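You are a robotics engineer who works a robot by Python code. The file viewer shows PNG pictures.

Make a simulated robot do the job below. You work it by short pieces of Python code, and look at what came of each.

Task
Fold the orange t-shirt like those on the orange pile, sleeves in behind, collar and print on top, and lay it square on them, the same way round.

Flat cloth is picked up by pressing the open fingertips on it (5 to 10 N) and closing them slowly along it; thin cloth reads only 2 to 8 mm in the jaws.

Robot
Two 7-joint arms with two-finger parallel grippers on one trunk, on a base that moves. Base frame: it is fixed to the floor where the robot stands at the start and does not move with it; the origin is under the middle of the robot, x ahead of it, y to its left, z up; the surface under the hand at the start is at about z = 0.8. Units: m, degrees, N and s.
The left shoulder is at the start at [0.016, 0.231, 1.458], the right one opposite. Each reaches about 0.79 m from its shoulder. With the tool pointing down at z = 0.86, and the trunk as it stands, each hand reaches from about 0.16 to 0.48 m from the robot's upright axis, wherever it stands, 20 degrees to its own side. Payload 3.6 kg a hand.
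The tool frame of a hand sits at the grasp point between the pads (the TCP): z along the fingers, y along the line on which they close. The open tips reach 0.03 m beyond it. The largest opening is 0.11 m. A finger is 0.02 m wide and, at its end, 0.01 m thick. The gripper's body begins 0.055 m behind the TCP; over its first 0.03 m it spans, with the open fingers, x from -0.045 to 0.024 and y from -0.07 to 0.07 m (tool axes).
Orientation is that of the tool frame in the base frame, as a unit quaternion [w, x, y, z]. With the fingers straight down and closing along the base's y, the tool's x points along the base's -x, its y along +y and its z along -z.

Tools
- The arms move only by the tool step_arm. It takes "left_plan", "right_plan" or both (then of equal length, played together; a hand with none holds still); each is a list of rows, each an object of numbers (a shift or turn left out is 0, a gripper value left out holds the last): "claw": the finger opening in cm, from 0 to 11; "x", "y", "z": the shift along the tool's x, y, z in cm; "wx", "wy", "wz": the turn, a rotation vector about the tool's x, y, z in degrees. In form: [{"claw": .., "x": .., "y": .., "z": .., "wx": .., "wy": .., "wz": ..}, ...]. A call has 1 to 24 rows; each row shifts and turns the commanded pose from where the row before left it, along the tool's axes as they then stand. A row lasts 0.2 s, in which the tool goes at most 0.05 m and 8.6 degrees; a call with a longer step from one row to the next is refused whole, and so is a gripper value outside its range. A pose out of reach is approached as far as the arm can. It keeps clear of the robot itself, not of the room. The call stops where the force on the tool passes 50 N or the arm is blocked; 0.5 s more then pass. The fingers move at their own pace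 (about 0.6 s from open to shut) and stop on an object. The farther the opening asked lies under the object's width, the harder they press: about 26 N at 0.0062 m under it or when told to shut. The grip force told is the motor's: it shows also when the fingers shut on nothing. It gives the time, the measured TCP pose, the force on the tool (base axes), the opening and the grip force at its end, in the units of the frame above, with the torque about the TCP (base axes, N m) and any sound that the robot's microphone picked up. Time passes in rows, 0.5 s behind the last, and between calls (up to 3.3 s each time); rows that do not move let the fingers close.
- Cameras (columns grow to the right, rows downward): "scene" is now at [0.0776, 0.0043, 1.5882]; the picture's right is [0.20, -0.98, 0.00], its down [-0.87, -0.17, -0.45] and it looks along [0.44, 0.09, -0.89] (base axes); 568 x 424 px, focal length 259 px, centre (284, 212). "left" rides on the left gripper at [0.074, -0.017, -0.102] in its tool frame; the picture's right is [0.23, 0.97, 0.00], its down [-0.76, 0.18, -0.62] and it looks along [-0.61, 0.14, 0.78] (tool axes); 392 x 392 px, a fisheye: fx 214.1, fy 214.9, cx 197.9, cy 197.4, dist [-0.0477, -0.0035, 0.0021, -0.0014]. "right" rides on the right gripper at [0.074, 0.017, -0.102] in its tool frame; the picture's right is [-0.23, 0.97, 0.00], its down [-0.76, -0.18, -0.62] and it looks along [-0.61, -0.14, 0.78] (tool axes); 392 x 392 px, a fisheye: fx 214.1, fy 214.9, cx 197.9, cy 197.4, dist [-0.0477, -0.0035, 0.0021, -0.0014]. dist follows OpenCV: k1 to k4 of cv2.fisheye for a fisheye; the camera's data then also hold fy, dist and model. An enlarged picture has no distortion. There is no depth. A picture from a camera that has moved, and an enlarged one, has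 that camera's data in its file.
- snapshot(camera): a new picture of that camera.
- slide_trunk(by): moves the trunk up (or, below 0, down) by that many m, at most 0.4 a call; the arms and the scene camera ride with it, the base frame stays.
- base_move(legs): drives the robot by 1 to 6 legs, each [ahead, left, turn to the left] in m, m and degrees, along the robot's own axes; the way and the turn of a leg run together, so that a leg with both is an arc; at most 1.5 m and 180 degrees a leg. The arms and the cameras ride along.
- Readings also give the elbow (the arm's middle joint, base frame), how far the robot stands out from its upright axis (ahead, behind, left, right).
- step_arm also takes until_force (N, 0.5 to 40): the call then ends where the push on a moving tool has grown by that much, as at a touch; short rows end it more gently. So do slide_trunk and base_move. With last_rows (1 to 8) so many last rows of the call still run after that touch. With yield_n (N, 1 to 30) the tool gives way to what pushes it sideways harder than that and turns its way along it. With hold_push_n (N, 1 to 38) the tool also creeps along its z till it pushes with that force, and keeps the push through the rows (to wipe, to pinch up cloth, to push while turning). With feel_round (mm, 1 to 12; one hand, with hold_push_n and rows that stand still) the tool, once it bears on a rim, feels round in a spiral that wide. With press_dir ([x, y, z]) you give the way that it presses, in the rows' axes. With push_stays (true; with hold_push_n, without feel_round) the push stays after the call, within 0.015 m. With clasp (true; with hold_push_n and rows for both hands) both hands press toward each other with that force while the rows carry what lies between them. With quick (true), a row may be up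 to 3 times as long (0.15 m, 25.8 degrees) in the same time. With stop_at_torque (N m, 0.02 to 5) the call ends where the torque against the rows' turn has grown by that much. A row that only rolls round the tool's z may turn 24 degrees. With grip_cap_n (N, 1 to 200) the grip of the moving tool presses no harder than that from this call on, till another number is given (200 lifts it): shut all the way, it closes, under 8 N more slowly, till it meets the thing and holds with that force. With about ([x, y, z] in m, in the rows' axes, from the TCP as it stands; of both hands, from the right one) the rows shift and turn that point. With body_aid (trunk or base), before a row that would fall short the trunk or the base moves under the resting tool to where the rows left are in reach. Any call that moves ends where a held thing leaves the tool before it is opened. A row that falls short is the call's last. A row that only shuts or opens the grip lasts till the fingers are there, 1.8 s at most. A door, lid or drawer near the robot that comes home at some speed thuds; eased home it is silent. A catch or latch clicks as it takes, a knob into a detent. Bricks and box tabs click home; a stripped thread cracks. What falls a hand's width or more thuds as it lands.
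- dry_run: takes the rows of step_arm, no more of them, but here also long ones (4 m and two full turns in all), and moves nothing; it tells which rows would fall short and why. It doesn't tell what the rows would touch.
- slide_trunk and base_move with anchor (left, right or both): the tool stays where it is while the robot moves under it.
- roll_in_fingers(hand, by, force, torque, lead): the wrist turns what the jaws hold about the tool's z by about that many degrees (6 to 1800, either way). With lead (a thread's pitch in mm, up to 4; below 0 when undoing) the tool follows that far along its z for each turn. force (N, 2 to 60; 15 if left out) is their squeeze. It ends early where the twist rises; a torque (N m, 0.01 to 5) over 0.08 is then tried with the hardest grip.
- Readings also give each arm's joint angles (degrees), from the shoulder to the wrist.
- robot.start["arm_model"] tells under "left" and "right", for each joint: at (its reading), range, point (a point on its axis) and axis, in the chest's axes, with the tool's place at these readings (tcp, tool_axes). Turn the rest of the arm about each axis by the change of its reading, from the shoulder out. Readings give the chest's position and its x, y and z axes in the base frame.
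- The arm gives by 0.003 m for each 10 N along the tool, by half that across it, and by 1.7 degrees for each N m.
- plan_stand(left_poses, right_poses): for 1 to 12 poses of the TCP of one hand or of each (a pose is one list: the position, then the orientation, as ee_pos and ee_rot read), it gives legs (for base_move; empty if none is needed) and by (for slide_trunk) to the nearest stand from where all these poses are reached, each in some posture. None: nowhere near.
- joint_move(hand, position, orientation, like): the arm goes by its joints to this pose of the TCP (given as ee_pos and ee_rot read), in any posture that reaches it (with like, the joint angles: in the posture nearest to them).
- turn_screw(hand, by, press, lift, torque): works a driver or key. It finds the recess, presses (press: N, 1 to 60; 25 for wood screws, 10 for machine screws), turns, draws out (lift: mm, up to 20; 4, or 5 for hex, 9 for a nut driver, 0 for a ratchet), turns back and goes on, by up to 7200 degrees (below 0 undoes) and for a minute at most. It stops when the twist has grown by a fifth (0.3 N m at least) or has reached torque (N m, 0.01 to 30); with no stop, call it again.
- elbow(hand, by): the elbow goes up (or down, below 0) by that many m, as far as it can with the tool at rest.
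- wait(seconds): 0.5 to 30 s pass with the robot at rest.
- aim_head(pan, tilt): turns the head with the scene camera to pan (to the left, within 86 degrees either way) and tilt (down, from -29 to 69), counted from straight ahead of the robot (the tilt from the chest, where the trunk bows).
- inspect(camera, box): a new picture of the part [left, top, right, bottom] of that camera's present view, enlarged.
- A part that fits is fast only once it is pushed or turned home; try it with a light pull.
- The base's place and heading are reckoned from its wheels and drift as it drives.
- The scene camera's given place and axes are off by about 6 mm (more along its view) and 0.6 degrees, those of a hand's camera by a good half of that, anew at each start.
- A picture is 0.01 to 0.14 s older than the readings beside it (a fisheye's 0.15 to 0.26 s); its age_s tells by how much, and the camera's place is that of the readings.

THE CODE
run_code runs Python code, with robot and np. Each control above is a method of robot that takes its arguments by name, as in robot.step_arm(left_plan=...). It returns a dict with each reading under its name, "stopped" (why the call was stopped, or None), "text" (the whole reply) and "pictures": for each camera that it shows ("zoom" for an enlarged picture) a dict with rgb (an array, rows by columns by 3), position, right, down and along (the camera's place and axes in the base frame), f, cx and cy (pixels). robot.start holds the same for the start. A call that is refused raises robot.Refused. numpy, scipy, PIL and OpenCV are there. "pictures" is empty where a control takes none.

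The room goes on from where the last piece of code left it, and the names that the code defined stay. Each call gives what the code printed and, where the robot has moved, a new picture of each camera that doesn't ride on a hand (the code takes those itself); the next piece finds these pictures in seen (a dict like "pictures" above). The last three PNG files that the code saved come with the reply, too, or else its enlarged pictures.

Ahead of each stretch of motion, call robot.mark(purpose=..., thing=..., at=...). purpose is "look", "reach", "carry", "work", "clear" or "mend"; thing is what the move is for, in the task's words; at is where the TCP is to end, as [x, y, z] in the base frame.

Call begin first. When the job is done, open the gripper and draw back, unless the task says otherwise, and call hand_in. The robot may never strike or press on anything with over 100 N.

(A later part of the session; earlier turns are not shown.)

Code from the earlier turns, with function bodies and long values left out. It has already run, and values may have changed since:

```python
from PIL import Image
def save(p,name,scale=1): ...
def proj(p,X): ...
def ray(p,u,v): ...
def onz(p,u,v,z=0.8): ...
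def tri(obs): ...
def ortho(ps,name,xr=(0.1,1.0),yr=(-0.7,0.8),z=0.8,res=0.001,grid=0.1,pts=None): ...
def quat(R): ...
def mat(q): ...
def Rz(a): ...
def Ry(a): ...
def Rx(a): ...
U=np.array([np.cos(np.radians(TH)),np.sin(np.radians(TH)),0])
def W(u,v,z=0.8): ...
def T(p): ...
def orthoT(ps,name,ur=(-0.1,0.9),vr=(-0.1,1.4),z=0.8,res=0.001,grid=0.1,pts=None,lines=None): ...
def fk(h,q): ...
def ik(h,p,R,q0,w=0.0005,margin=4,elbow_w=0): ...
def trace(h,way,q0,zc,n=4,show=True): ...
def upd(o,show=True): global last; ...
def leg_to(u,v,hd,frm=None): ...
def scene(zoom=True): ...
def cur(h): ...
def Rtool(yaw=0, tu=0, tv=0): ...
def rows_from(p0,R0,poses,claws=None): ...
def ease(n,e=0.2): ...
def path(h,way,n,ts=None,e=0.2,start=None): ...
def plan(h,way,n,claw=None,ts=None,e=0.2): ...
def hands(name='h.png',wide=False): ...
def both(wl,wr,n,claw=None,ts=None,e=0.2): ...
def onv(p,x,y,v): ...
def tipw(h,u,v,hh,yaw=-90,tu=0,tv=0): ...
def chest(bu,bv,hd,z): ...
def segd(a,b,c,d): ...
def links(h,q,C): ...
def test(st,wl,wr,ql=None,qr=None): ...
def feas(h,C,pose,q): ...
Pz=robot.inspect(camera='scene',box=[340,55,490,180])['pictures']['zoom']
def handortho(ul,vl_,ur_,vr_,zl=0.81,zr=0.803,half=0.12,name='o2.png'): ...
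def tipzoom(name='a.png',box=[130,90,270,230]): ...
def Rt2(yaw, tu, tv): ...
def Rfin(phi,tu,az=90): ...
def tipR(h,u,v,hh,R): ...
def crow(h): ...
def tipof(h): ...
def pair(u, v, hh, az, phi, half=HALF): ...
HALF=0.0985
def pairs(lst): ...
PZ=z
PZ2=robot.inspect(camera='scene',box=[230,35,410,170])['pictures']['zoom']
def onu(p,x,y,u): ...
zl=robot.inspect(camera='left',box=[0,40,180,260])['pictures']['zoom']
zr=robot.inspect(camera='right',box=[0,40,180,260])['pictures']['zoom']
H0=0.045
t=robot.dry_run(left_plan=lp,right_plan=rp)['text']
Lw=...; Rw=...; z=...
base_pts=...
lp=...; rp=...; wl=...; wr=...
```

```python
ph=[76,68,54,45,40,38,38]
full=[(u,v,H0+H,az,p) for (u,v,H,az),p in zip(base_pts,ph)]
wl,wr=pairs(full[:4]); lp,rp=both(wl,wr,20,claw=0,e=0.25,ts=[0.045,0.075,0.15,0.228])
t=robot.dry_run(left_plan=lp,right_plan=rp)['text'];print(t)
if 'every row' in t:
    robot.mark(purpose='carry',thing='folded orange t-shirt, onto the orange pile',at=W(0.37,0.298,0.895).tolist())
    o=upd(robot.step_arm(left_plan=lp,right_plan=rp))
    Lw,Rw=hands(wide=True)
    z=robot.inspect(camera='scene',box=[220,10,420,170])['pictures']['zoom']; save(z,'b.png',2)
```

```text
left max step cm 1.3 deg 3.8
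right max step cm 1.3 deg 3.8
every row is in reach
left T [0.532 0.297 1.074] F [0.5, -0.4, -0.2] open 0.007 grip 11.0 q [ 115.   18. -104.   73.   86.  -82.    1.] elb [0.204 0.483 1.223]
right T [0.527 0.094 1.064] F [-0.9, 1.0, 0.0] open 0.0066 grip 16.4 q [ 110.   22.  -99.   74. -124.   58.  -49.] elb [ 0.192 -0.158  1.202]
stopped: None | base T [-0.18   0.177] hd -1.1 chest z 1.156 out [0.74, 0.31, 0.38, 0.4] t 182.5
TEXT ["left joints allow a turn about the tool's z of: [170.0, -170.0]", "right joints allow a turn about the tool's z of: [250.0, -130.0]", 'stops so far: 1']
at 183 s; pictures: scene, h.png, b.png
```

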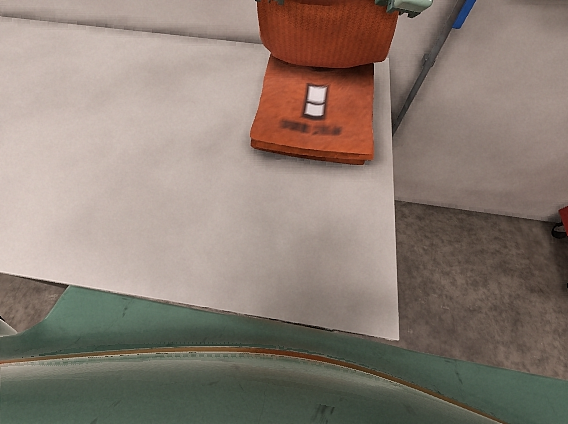

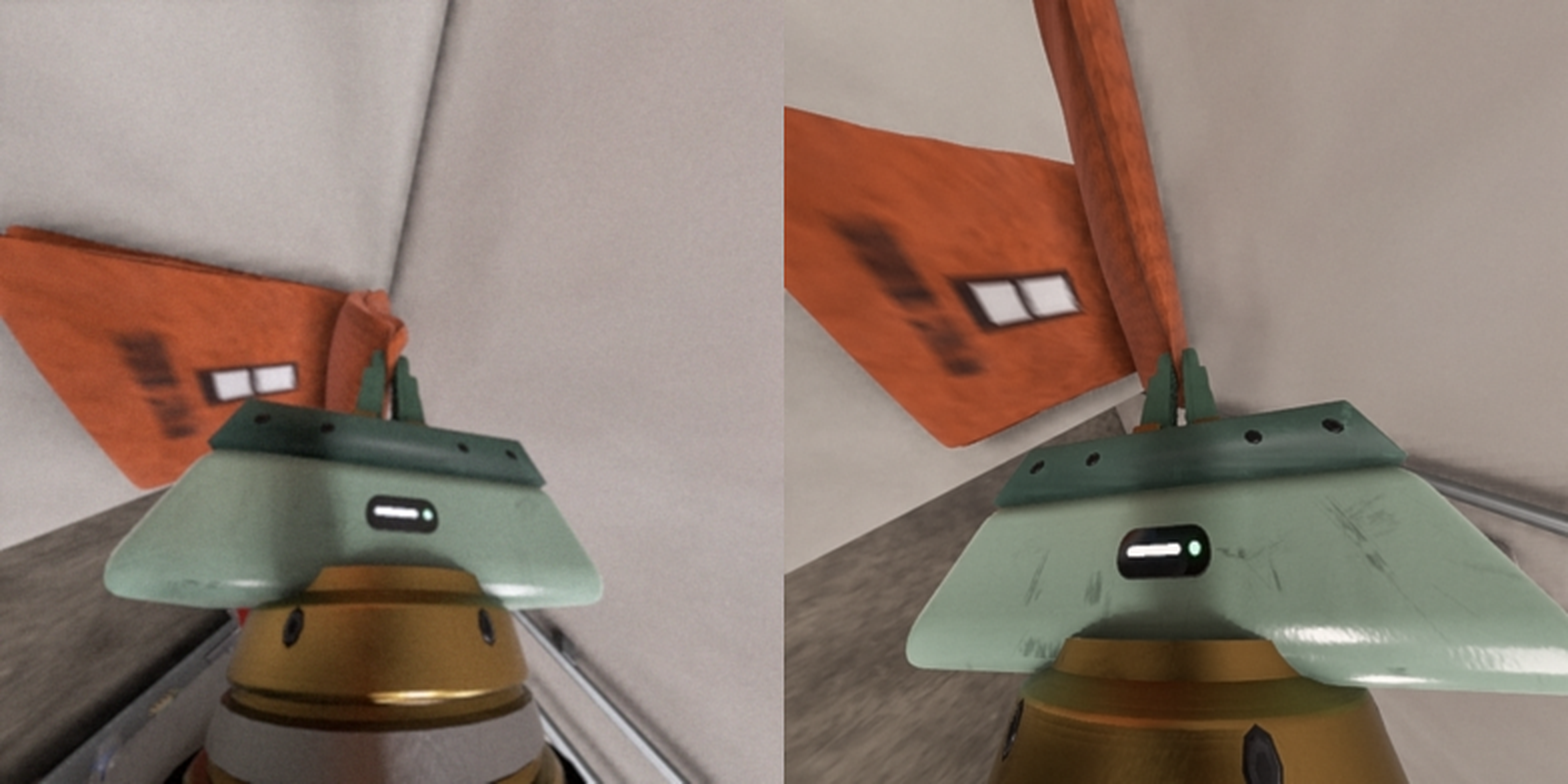

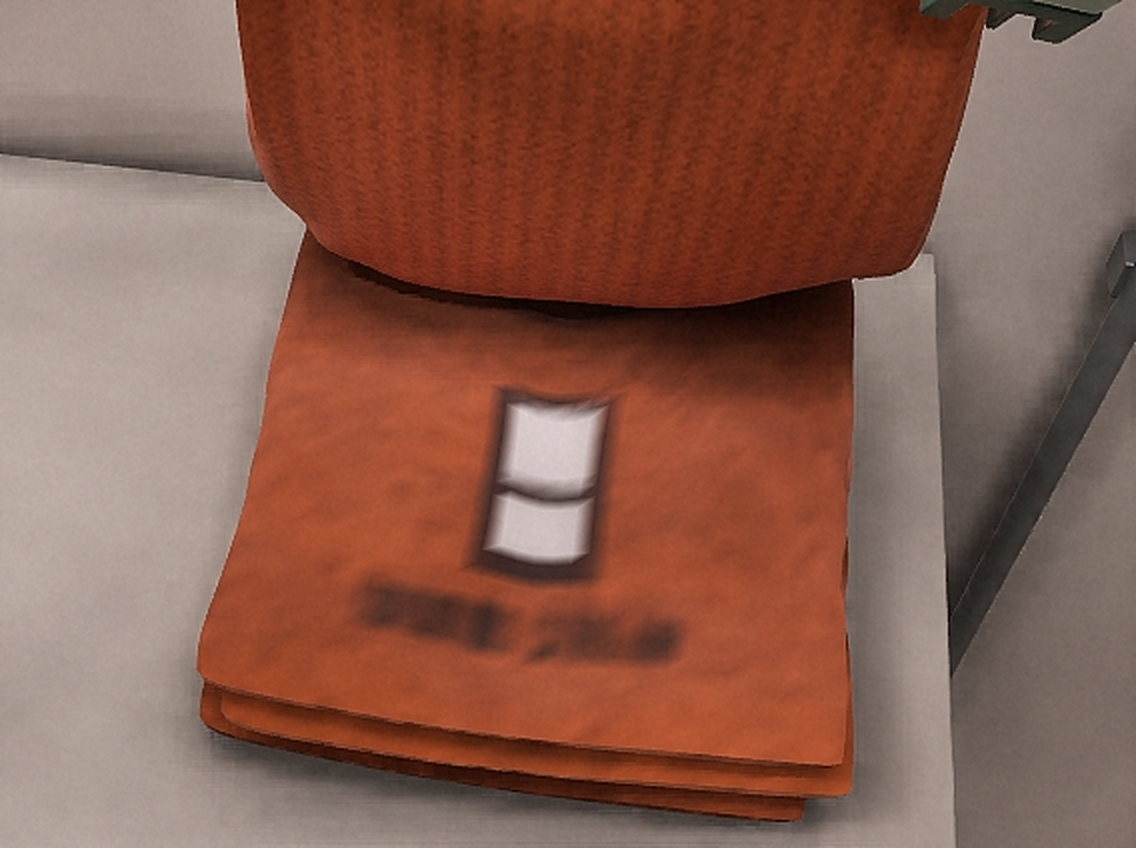

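```python
wl,wr=pairs([(0.495,0.203,H0+0.15,90.5,40),(0.425,0.202,H0+0.072,90.5,39),(0.395,0.201,H0+0.028,90.5,39)]); lp,rp=both(wl,wr,18,claw=0,e=0.25)
t=robot.dry_run(left_plan=lp,right_plan=rp)['text'];print(t)
if 'every row' in t:
    o=upd(robot.step_arm(left_plan=lp,right_plan=rp))
    Lw,Rw=hands(wide=True)
    z=robot.inspect(camera='scene',box=[210,20,430,185])['pictures']['zoom']; save(z,'b.png',2)
    PILE=[[(0.36,0.328),(0.69,0.337),(0.687,0.295),(0.703,0.27),(0.688,0.2),(0.703,0.128),(0.689,0.10),(0.688,0.06),(0.36,0.06),(0.354,0.19),(0.36,0.328)]]
    orthoT([z],'a.png',ur=(0.28,0.80),vr=(-0.05,0.45),z=0.868,res=0.0006,grid=0.05,lines=PILE)
```

```text
left max step cm 1.6 deg 1.1
right max step cm 1.6 deg 1.1
every row is in reach
left T [0.378 0.297 0.904] F [1.1, -0.7, 0.9] open 0.007 grip 11.6 q [ 106.   26. -116.  109.   73.  -90.   37.] elb [0.199 0.527 1.169]
right T [0.375 0.094 0.895] F [-0.6, 0.9, 0.8] open 0.0066 grip 16.1 q [  97.   33. -108.  109. -158.   63.  -15.] elb [ 0.171 -0.215  1.13 ]
stopped: None | base T [-0.18   0.177] hd -1.1 chest z 1.1558 out [0.59, 0.31, 0.42, 0.45] t 187.5
TEXT ["left joints allow a turn about the tool's z of: [220.0, -140.0]", "right joints allow a turn about the tool's z of: [200.0, -200.0]", 'stops so far: 1']
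at 188 s; pictures: scene, h.png, b.png, a.png
```

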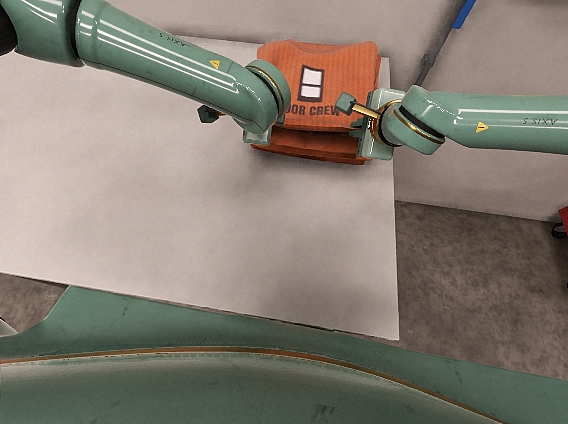

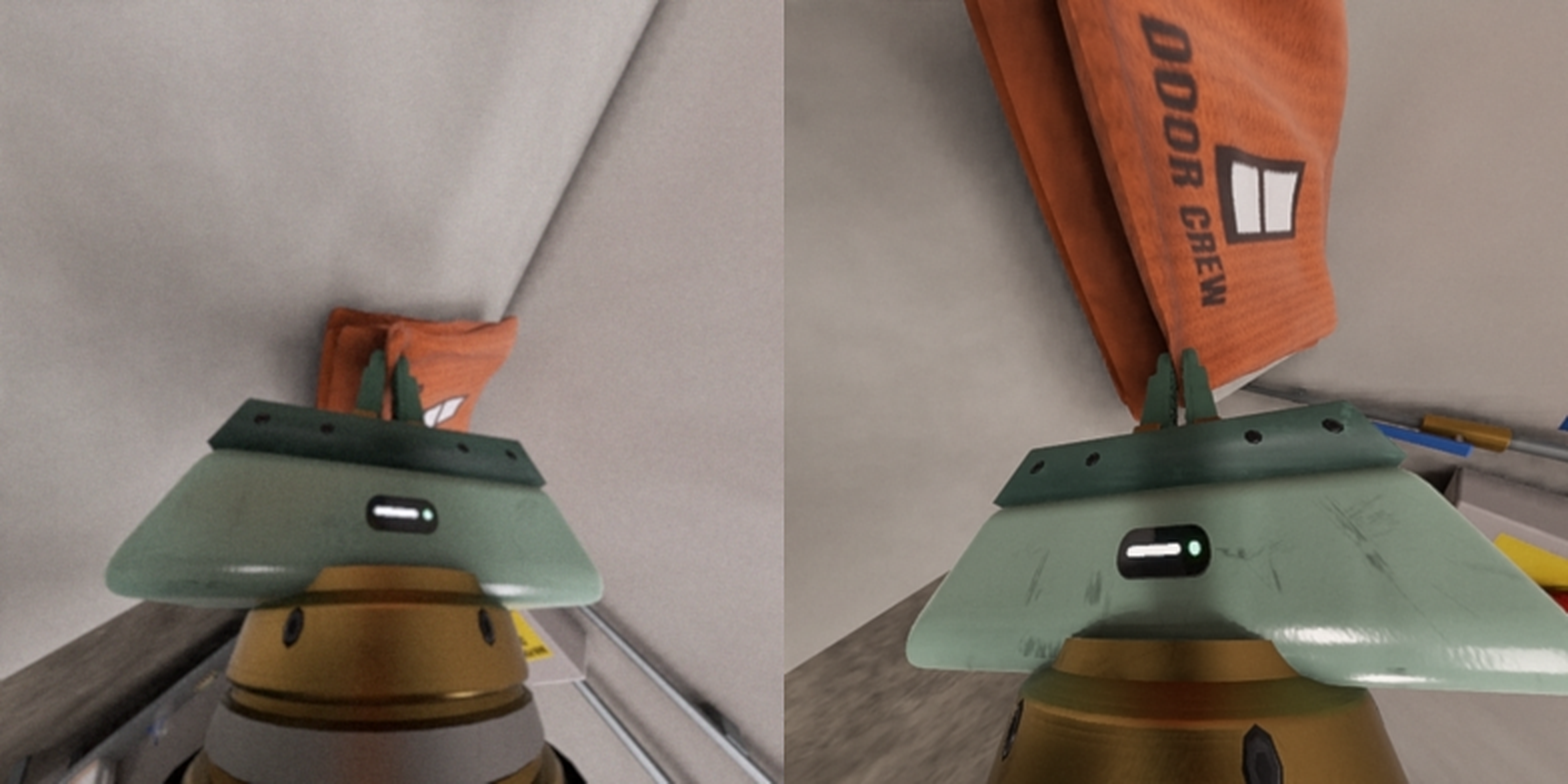

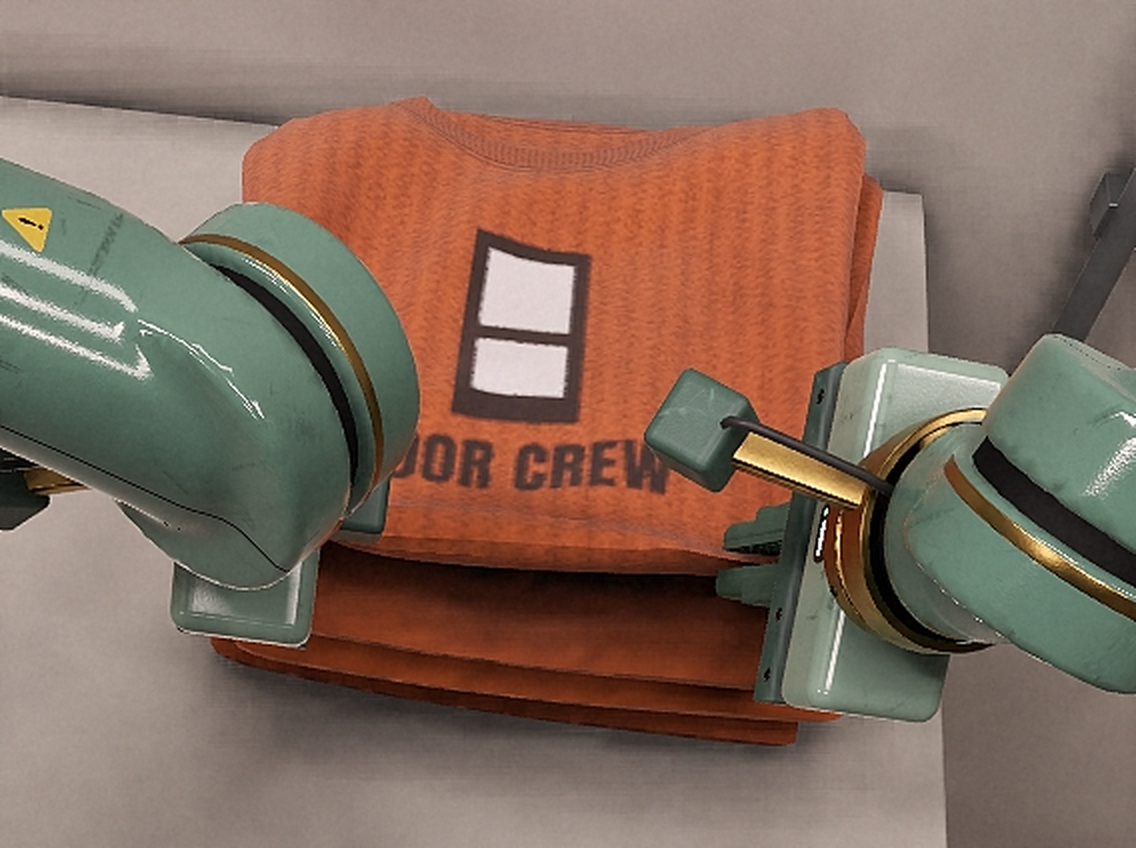

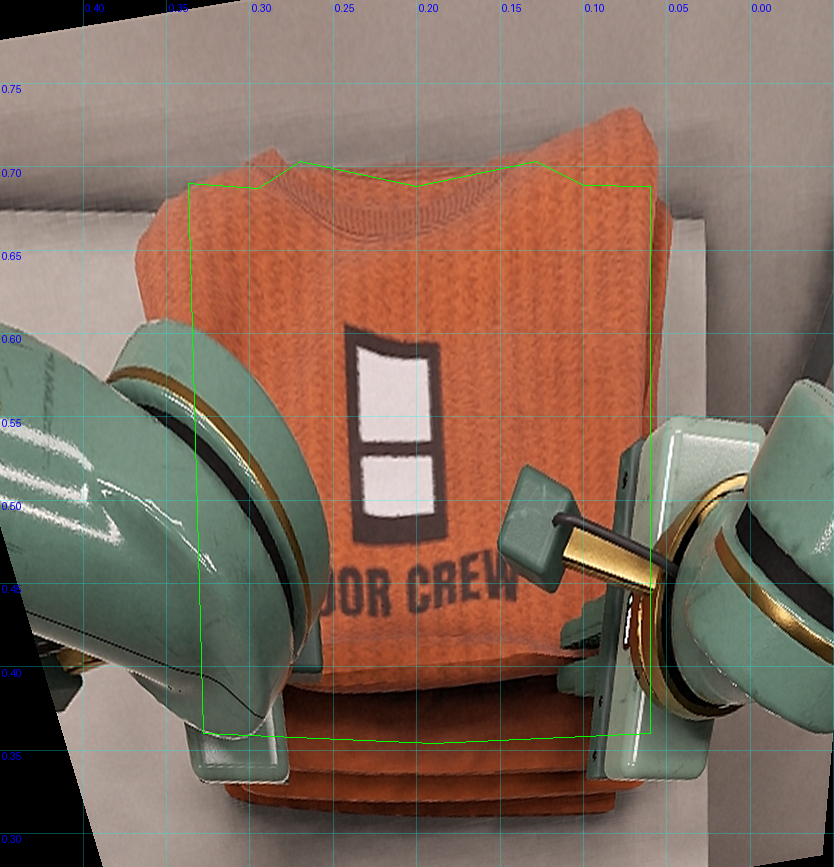

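```python
zl=robot.inspect(camera='left',box=[130,100,330,240])['pictures']['zoom'];zr=robot.inspect(camera='right',box=[170,0,392,220])['pictures']['zoom']
Image.fromarray(np.hstack([zl['rgb'],zr['rgb']])).resize((1568,784),Image.LANCZOS).save('h.png')
z2=robot.inspect(camera='scene',box=[245,25,395,105])['pictures']['zoom']; save(z2,'b.png',2)
print('print TL',T(tri([(z,478/2,231/2),(Rw,(1304-784)/2,162/2)])),'TR',T(tri([(z,590/2,255/2),(Rw,(1295-784)/2,236/2)])))
print('print BL',T(tri([(z,453/2,412/2),(Rw,(1217-784)/2,146/2)])),'BR',T(tri([(z,578/2,423/2),(Rw,(1228-784)/2,243/2)])))
print('right shoulder',T(tri([(z,858/2,135/2),(Rw,(1337-784)/2,322/2)])))
print('left shoulder',T(tri([(z,245/2,155/2),(Lw,516/2,319/2)])))
```

```text
print TL [0.579 0.241 0.883] TR [0.584 0.187 0.874]
print BL [0.461 0.236 0.878] BR [0.466 0.181 0.877]
right shoulder [0.658 0.073 0.9  ]
left shoulder [0.603 0.356 0.893]
at 188 s; pictures: h.png, b.png
```

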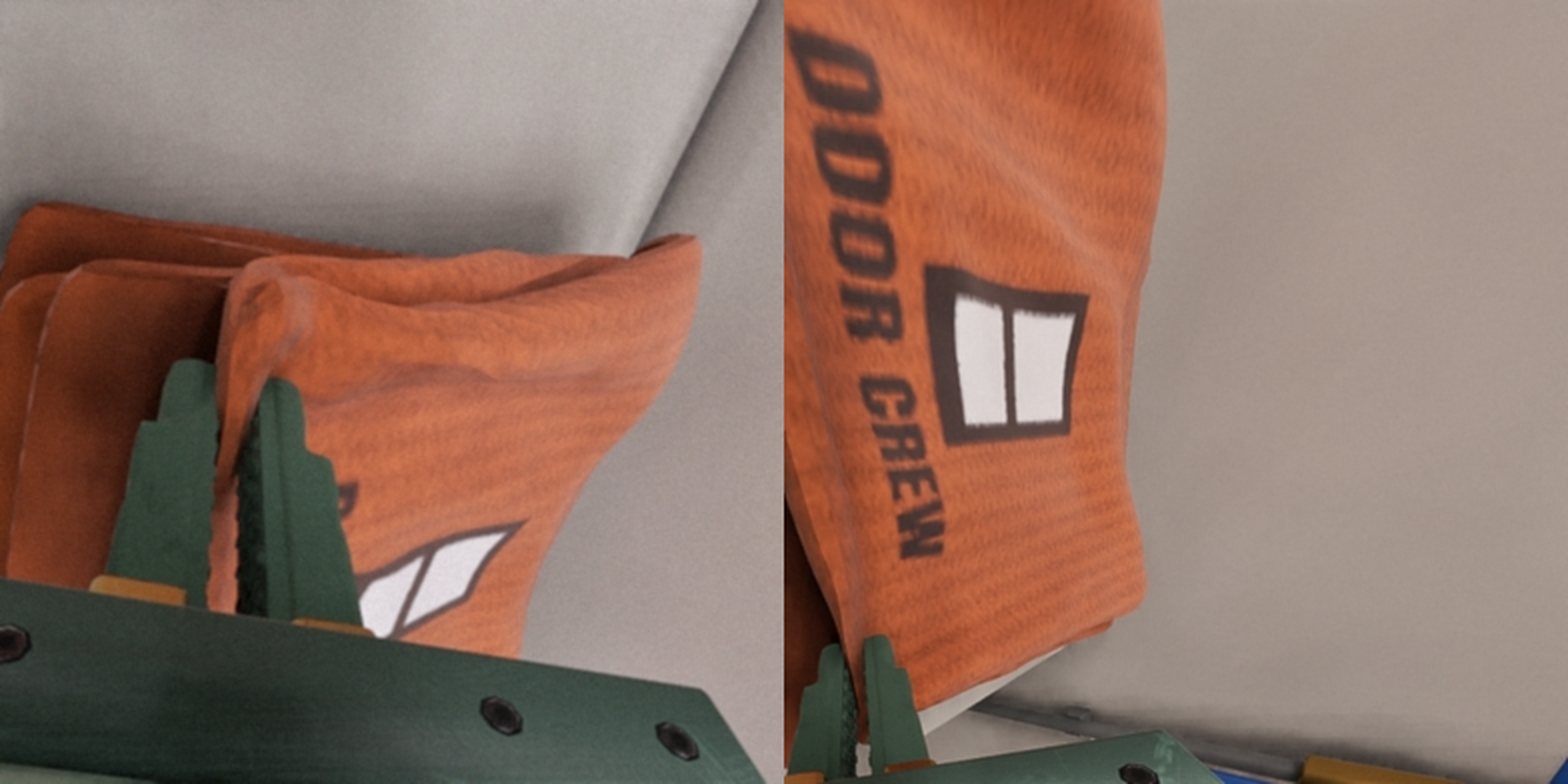

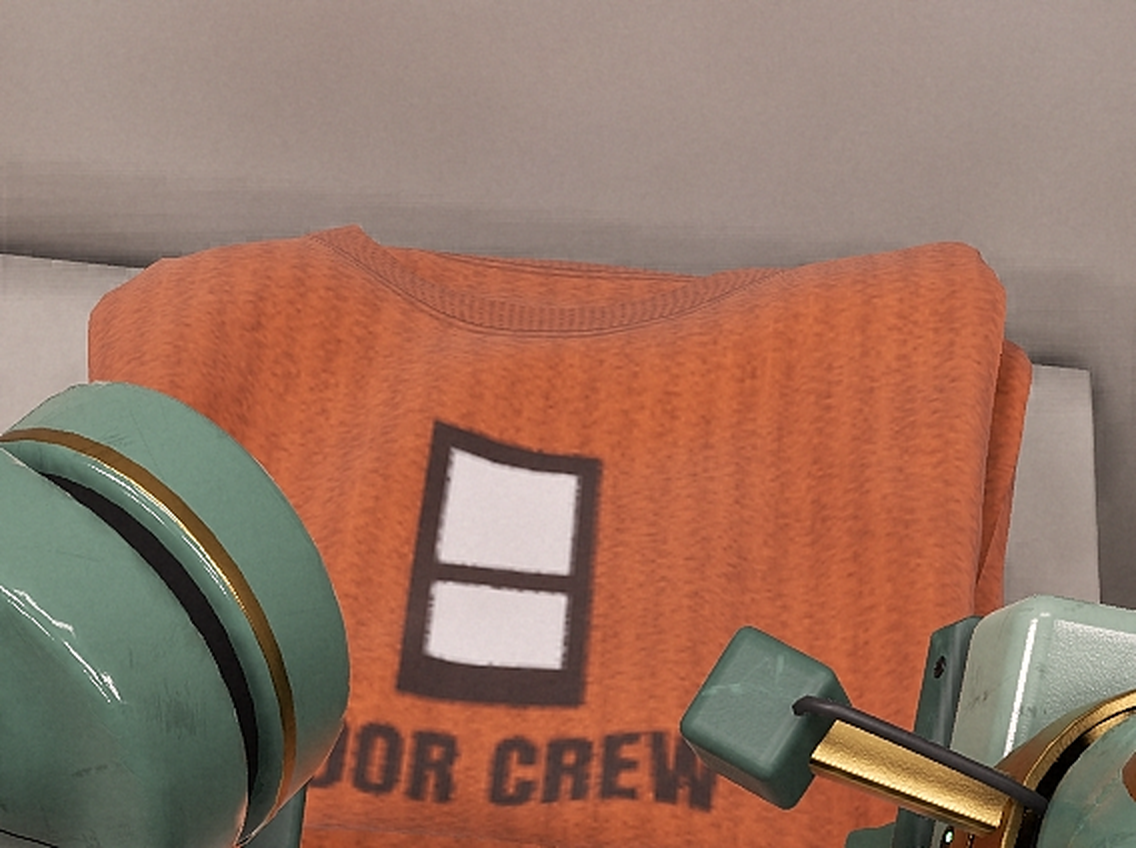

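```python
wl,wr=pairs([(0.376,0.196,H0+0.022,89.2,40),(0.366,0.194,H0+0.018,88.5,40)]); lp,rp=both(wl,wr,8,claw=0,e=0.25)
t=robot.dry_run(left_plan=lp,right_plan=rp)['text'];print(t)
def look_pile(zz=0.875):
    global z,Lw,Rw
    Lw,Rw=hands(wide=True)
    z=robot.inspect(camera='scene',box=[210,20,430,185])['pictures']['zoom']; save(z,'b.png',2)
    orthoT([z],'a.png',ur=(0.28,0.80),vr=(-0.05,0.45),z=zz,res=0.0006,grid=0.05,lines=PILE)
if 'every row' in t:
    o=upd(robot.step_arm(left_plan=lp,right_plan=rp))
    look_pile()
```

```text
left max step cm 0.5 deg 0.4
right max step cm 0.6 deg 0.4
every row is in reach
left T [0.353 0.291 0.895] F [2.8, -0.4, 6.3] open 0.0082 grip 14.1 q [ 105.   26. -118.  114.   69.  -92.   43.] elb [0.199 0.526 1.165]
right T [0.343 0.087 0.886] F [1.2, 1.5, 4.9] open 0.007 grip 18.4 q [ 114.   25. -131.  116. -165.   58.   14.] elb [ 0.183 -0.183  1.202]
stopped: None | base T [-0.18   0.177] hd -1.1 chest z 1.1571 out [0.56, 0.31, 0.42, 0.43] t 189.6
TEXT ["left joints allow a turn about the tool's z of: [230.0, -140.0]", "right joints allow a turn about the tool's z of: [170.0, -190.0]", 'stops so far: 1']
at 190 s; pictures: scene, h.png, b.png, a.png
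```

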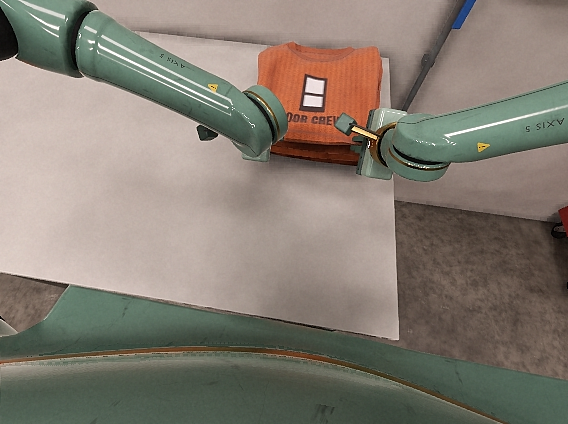

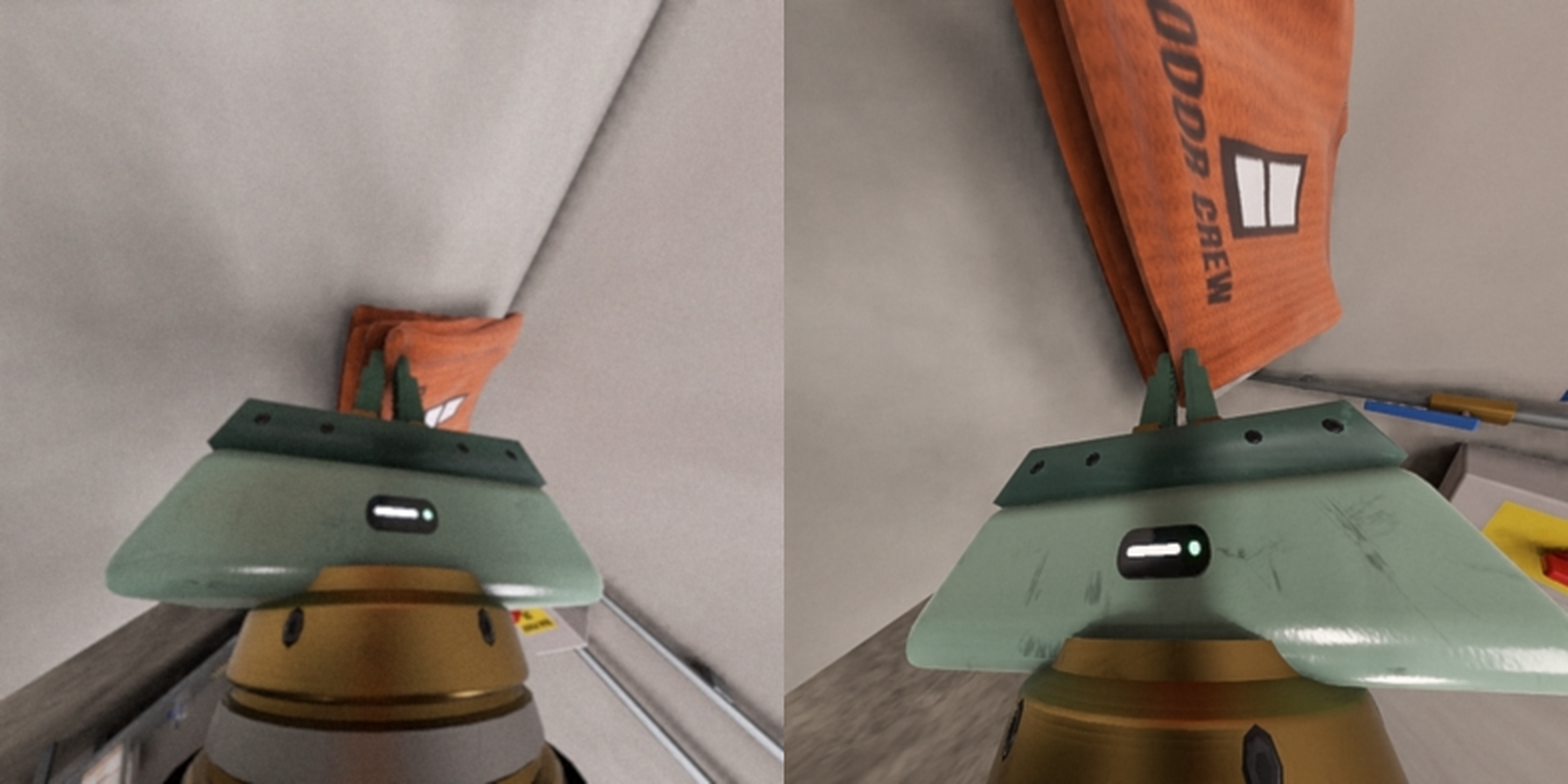

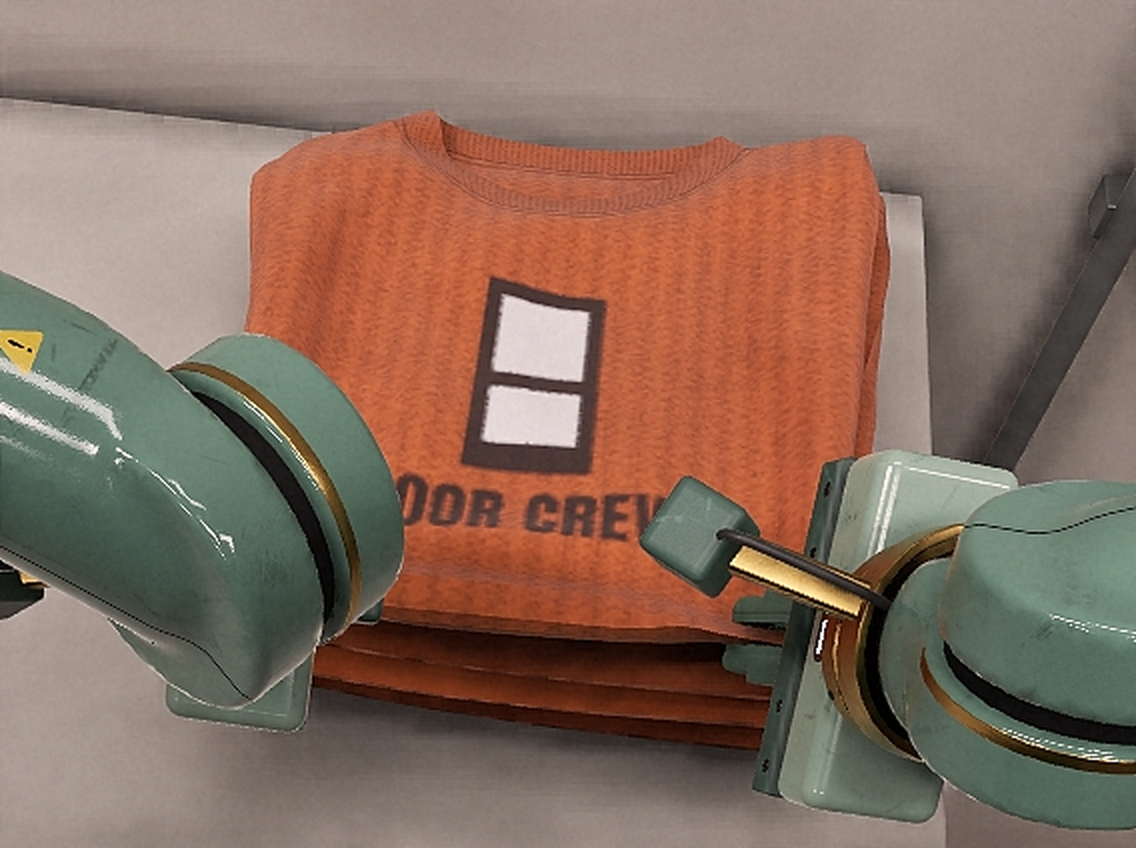

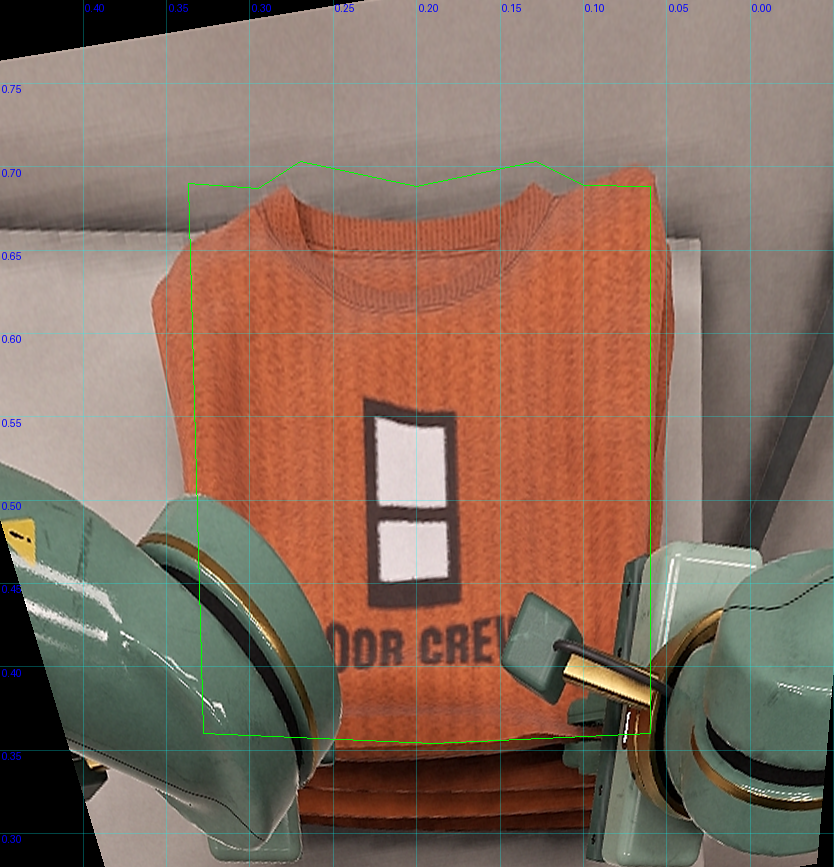

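```python
zl=robot.inspect(camera='left',box=[170,110,320,220])['pictures']['zoom'];zr=robot.inspect(camera='right',box=[200,80,350,220])['pictures']['zoom']
Image.fromarray(np.hstack([zl['rgb'],zr['rgb']])).resize((1568,784),Image.LANCZOS).save('h.png')
z2=robot.inspect(camera='scene',box=[245,25,395,125])['pictures']['zoom']; save(z2,'b.png',2)
print('print TL',T(tri([(z,491/2,279/2),(Rw,(1307-784)/2,155/2)])),'BR',T(tri([(z,590/2,474/2),(Rw,(1235-784)/2,238/2)])))
print('right shoulder',T(tri([(z,862/2,146/2),(Rw,(1341-784)/2,318/2)])))
print('left shoulder',T(tri([(z,253/2,177/2),(Lw,521/2,316/2)])))
```

```text
print TL [0.554 0.231 0.878] BR [0.441 0.173 0.873]
right shoulder [0.665 0.061 0.891]
left shoulder [0.59  0.349 0.891]
at 190 s; pictures: h.png, b.png
```

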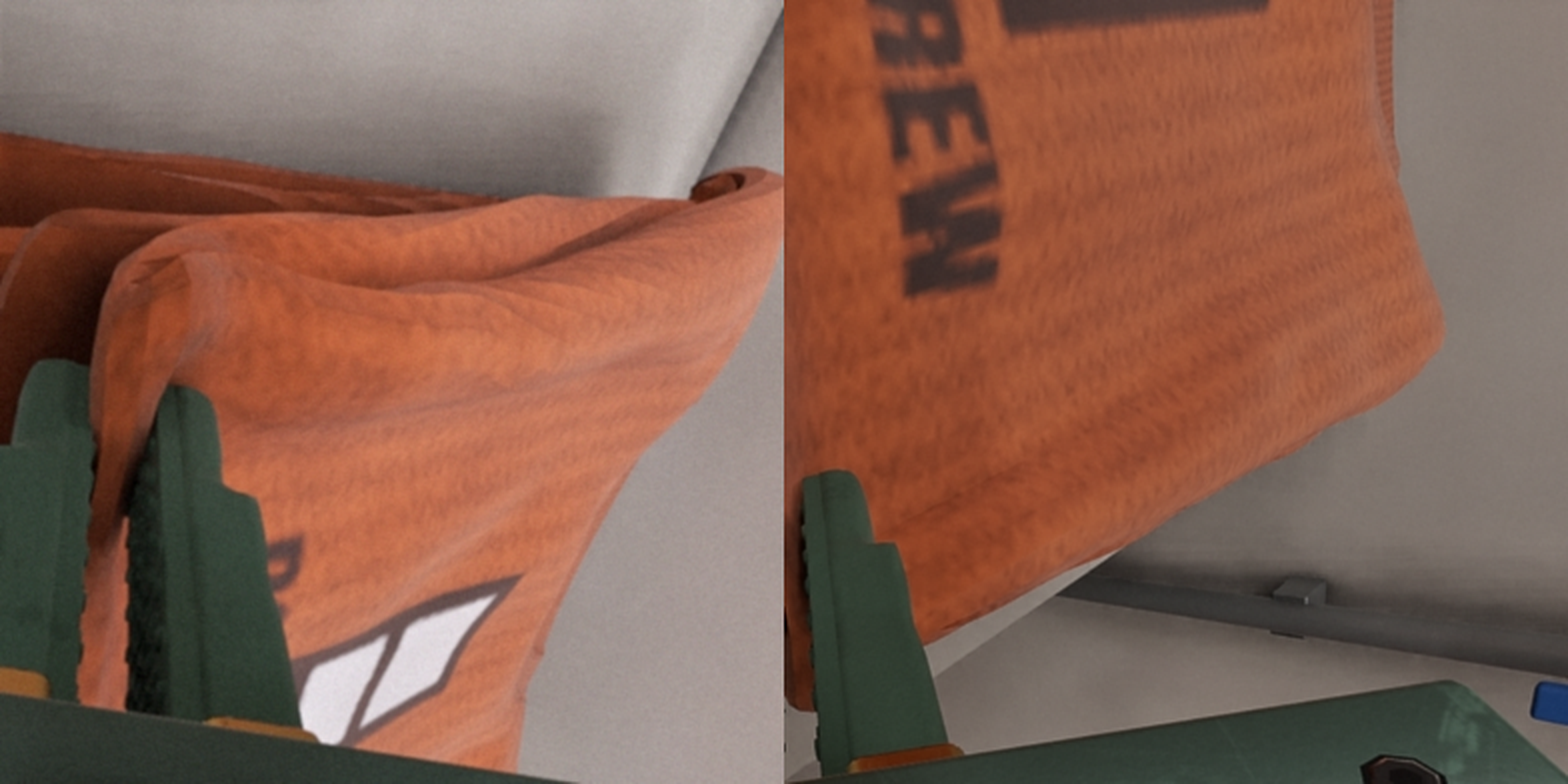

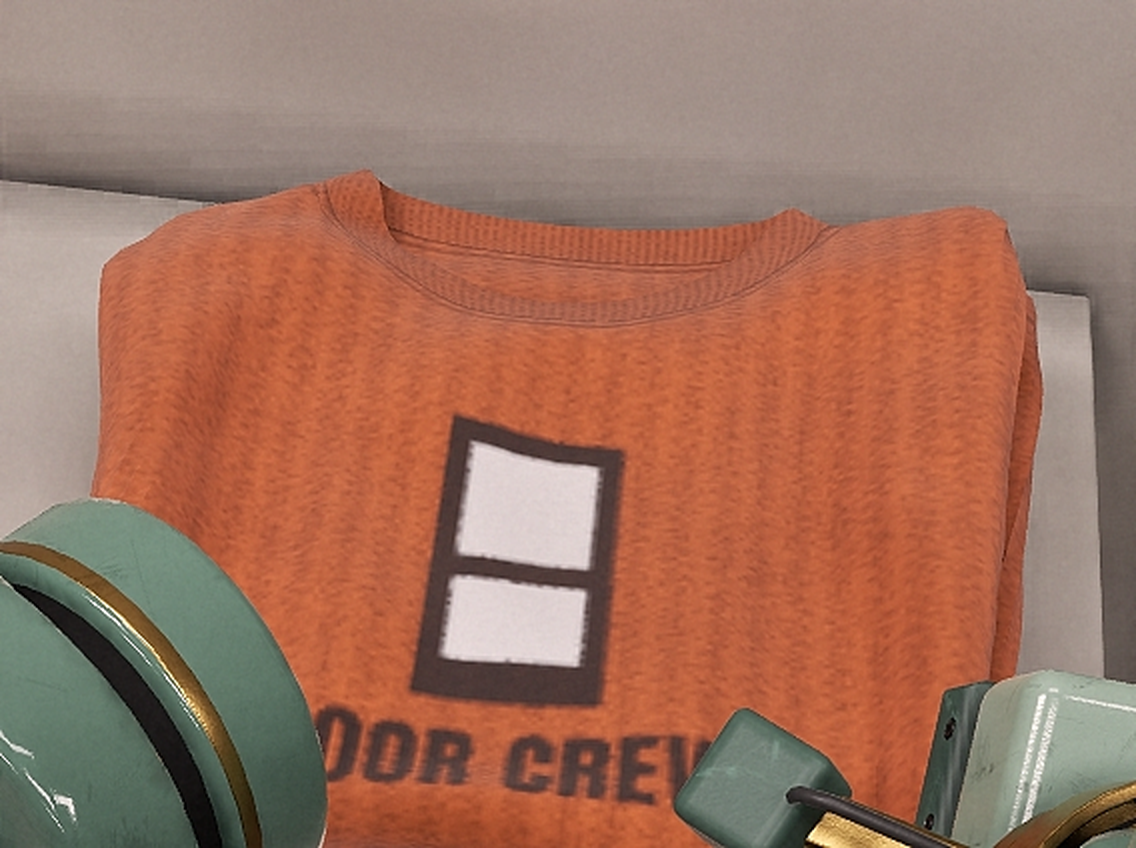

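```python
def pr2(u,hh,phi,half=HALF):
    return pair(u,0.194,hh,88.5,phi,half=half)
ws=[pr2(0.367,H0+0.027,38),pr2(0.345,H0+0.040,35),pr2(0.318,H0+0.058,30)]
wl=[w[0] for w in ws];wr=[w[1] for w in ws]
lp,rp=both(wl,wr,10,claw=[1.5,2.2]+[2.2]*8,ts=[0.3,0.65,1.0],e=0.15)
t=robot.dry_run(left_plan=lp,right_plan=rp)['text'];print(t)
if 'every row' in t:
    robot.mark(purpose='clear',thing='folded orange t-shirt on the pile',at=wl[-1][0].tolist())
    o=upd(robot.step_arm(left_plan=lp,right_plan=rp))
    look_pile()
```

```text
left max step cm 1.1 deg 1.6
right max step cm 1.1 deg 1.6
every row is in reach
left T [0.308 0.29  0.934] F [0.0, -0.3, -0.2] open 0.0222 grip 0.1 q [ 113.   28. -115.  121.   89.  -94.   39.] elb [0.191 0.534 1.206]
right T [0.298 0.087 0.926] F [-0.8, 0.3, 0.2] open 0.0222 grip 0.0 q [ 122.   28. -128.  124. -143.   57.    6.] elb [ 0.168 -0.197  1.242]
stopped: None | base T [-0.18   0.177] hd -1.1 chest z 1.1562 out [0.52, 0.31, 0.43, 0.44] t 192.3
TEXT ["left joints allow a turn about the tool's z of: [210.0, -130.0]", "right joints allow a turn about the tool's z of: [210.0, -200.0]", 'stops so far: 1']
at 192 s; pictures: scene, h.png, b.png, a.png
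```

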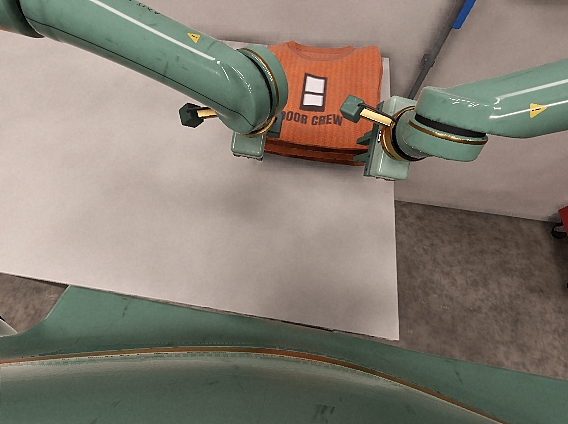

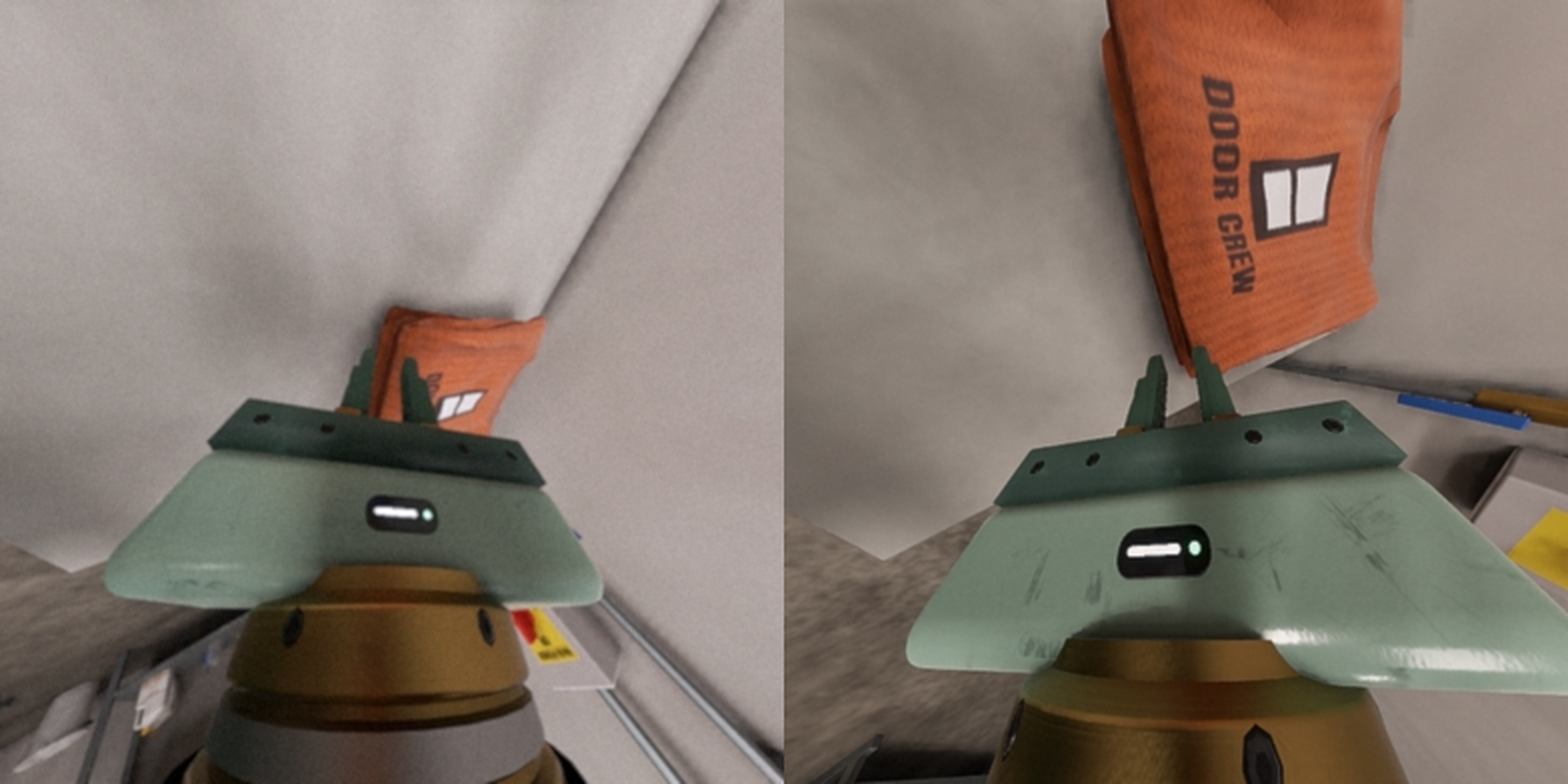

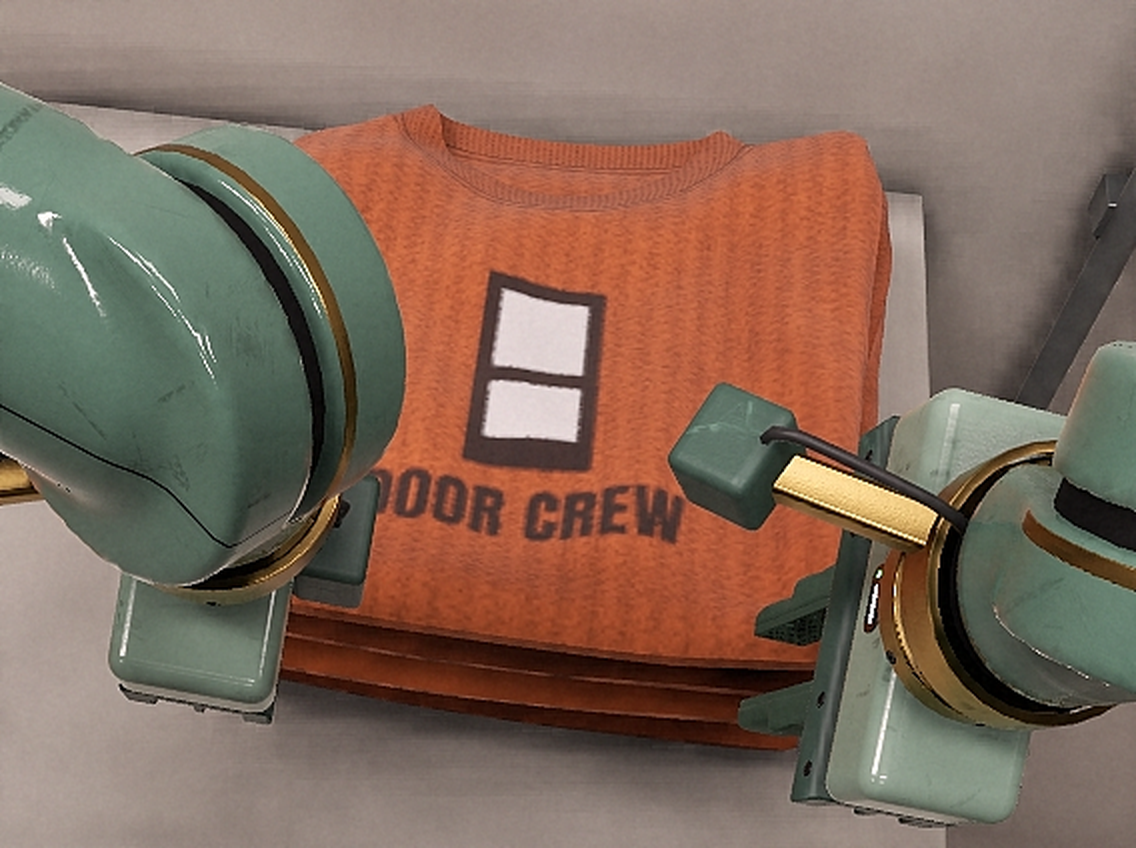

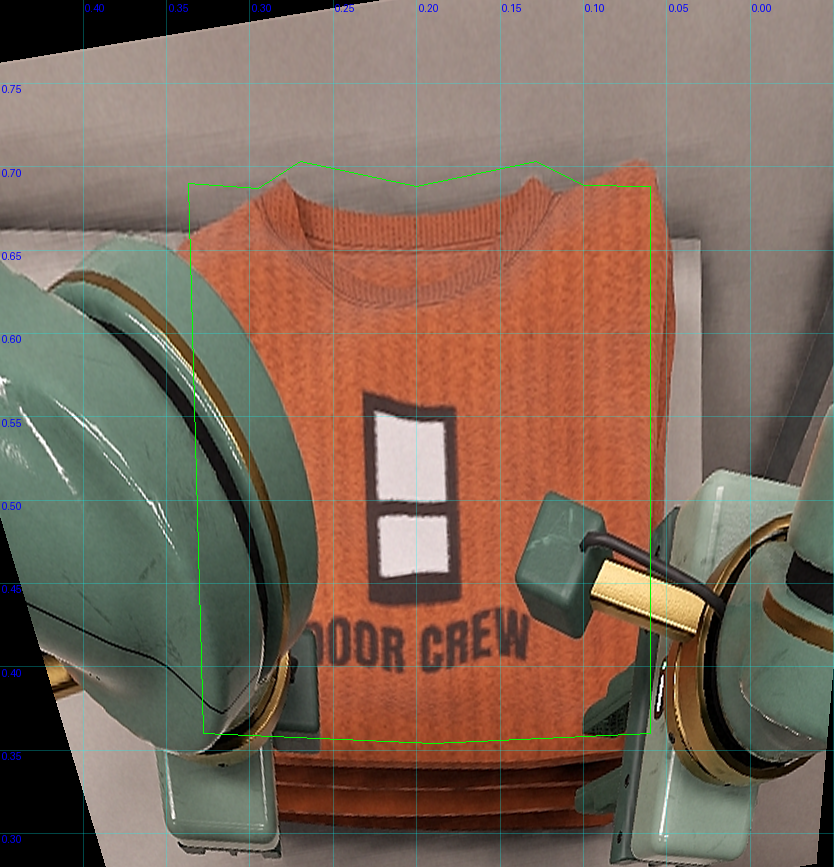

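```python
wl=[tipR('left',0.305,0.36,0.16,Rfin(30,2)),tipR('left',0.31,0.53,0.20,Rfin(35,-15))]
wr=[tipR('right',0.295,0.05,0.16,Rfin(25,12)),tipR('right',0.26,-0.10,0.20,Rfin(15,5))]
lp,rp=both(wl,wr,12,claw=11)
t=robot.dry_run(left_plan=lp,right_plan=rp)['text'];print(t)
if 'every row' in t:
    robot.mark(purpose='clear',thing='folded orange t-shirt on the pile',at=wl[-1][0].tolist())
    o=upd(robot.step_arm(left_plan=lp,right_plan=rp))
    look_pile(0.87)
    zl=robot.inspect(camera='left',box=[130,70,330,230])['pictures']['zoom']; save(zl,'h.png',3)
```

```text
left max step cm 2.9 deg 2.6
right max step cm 2.5 deg 1.8
every row is in reach
left T [0.293 0.538 1.031] F [0.4, -0.7, -0.2] open 0.11 grip 0.1 q [ 121.   90. -105.  125.  104.  -68.  -38.] elb [-0.063  0.73   1.154]
right T [ 0.253 -0.104  1.028] F [-0.2, 0.5, 0.0] open 0.11 grip 0.1 q [ 143.   65. -127.  128. -108.   82.  -57.] elb [ 0.018 -0.34   1.243]
stopped: None | base T [-0.18   0.177] hd -1.1 chest z 1.1556 out [0.54, 0.31, 0.62, 0.59] t 195.2
TEXT ["left joints allow a turn about the tool's z of: [130.0, -210.0]", "right joints allow a turn about the tool's z of: [230.0, -110.0]", 'stops so far: 1']
at 195 s; pictures: scene, b.png, a.png, h.png
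```

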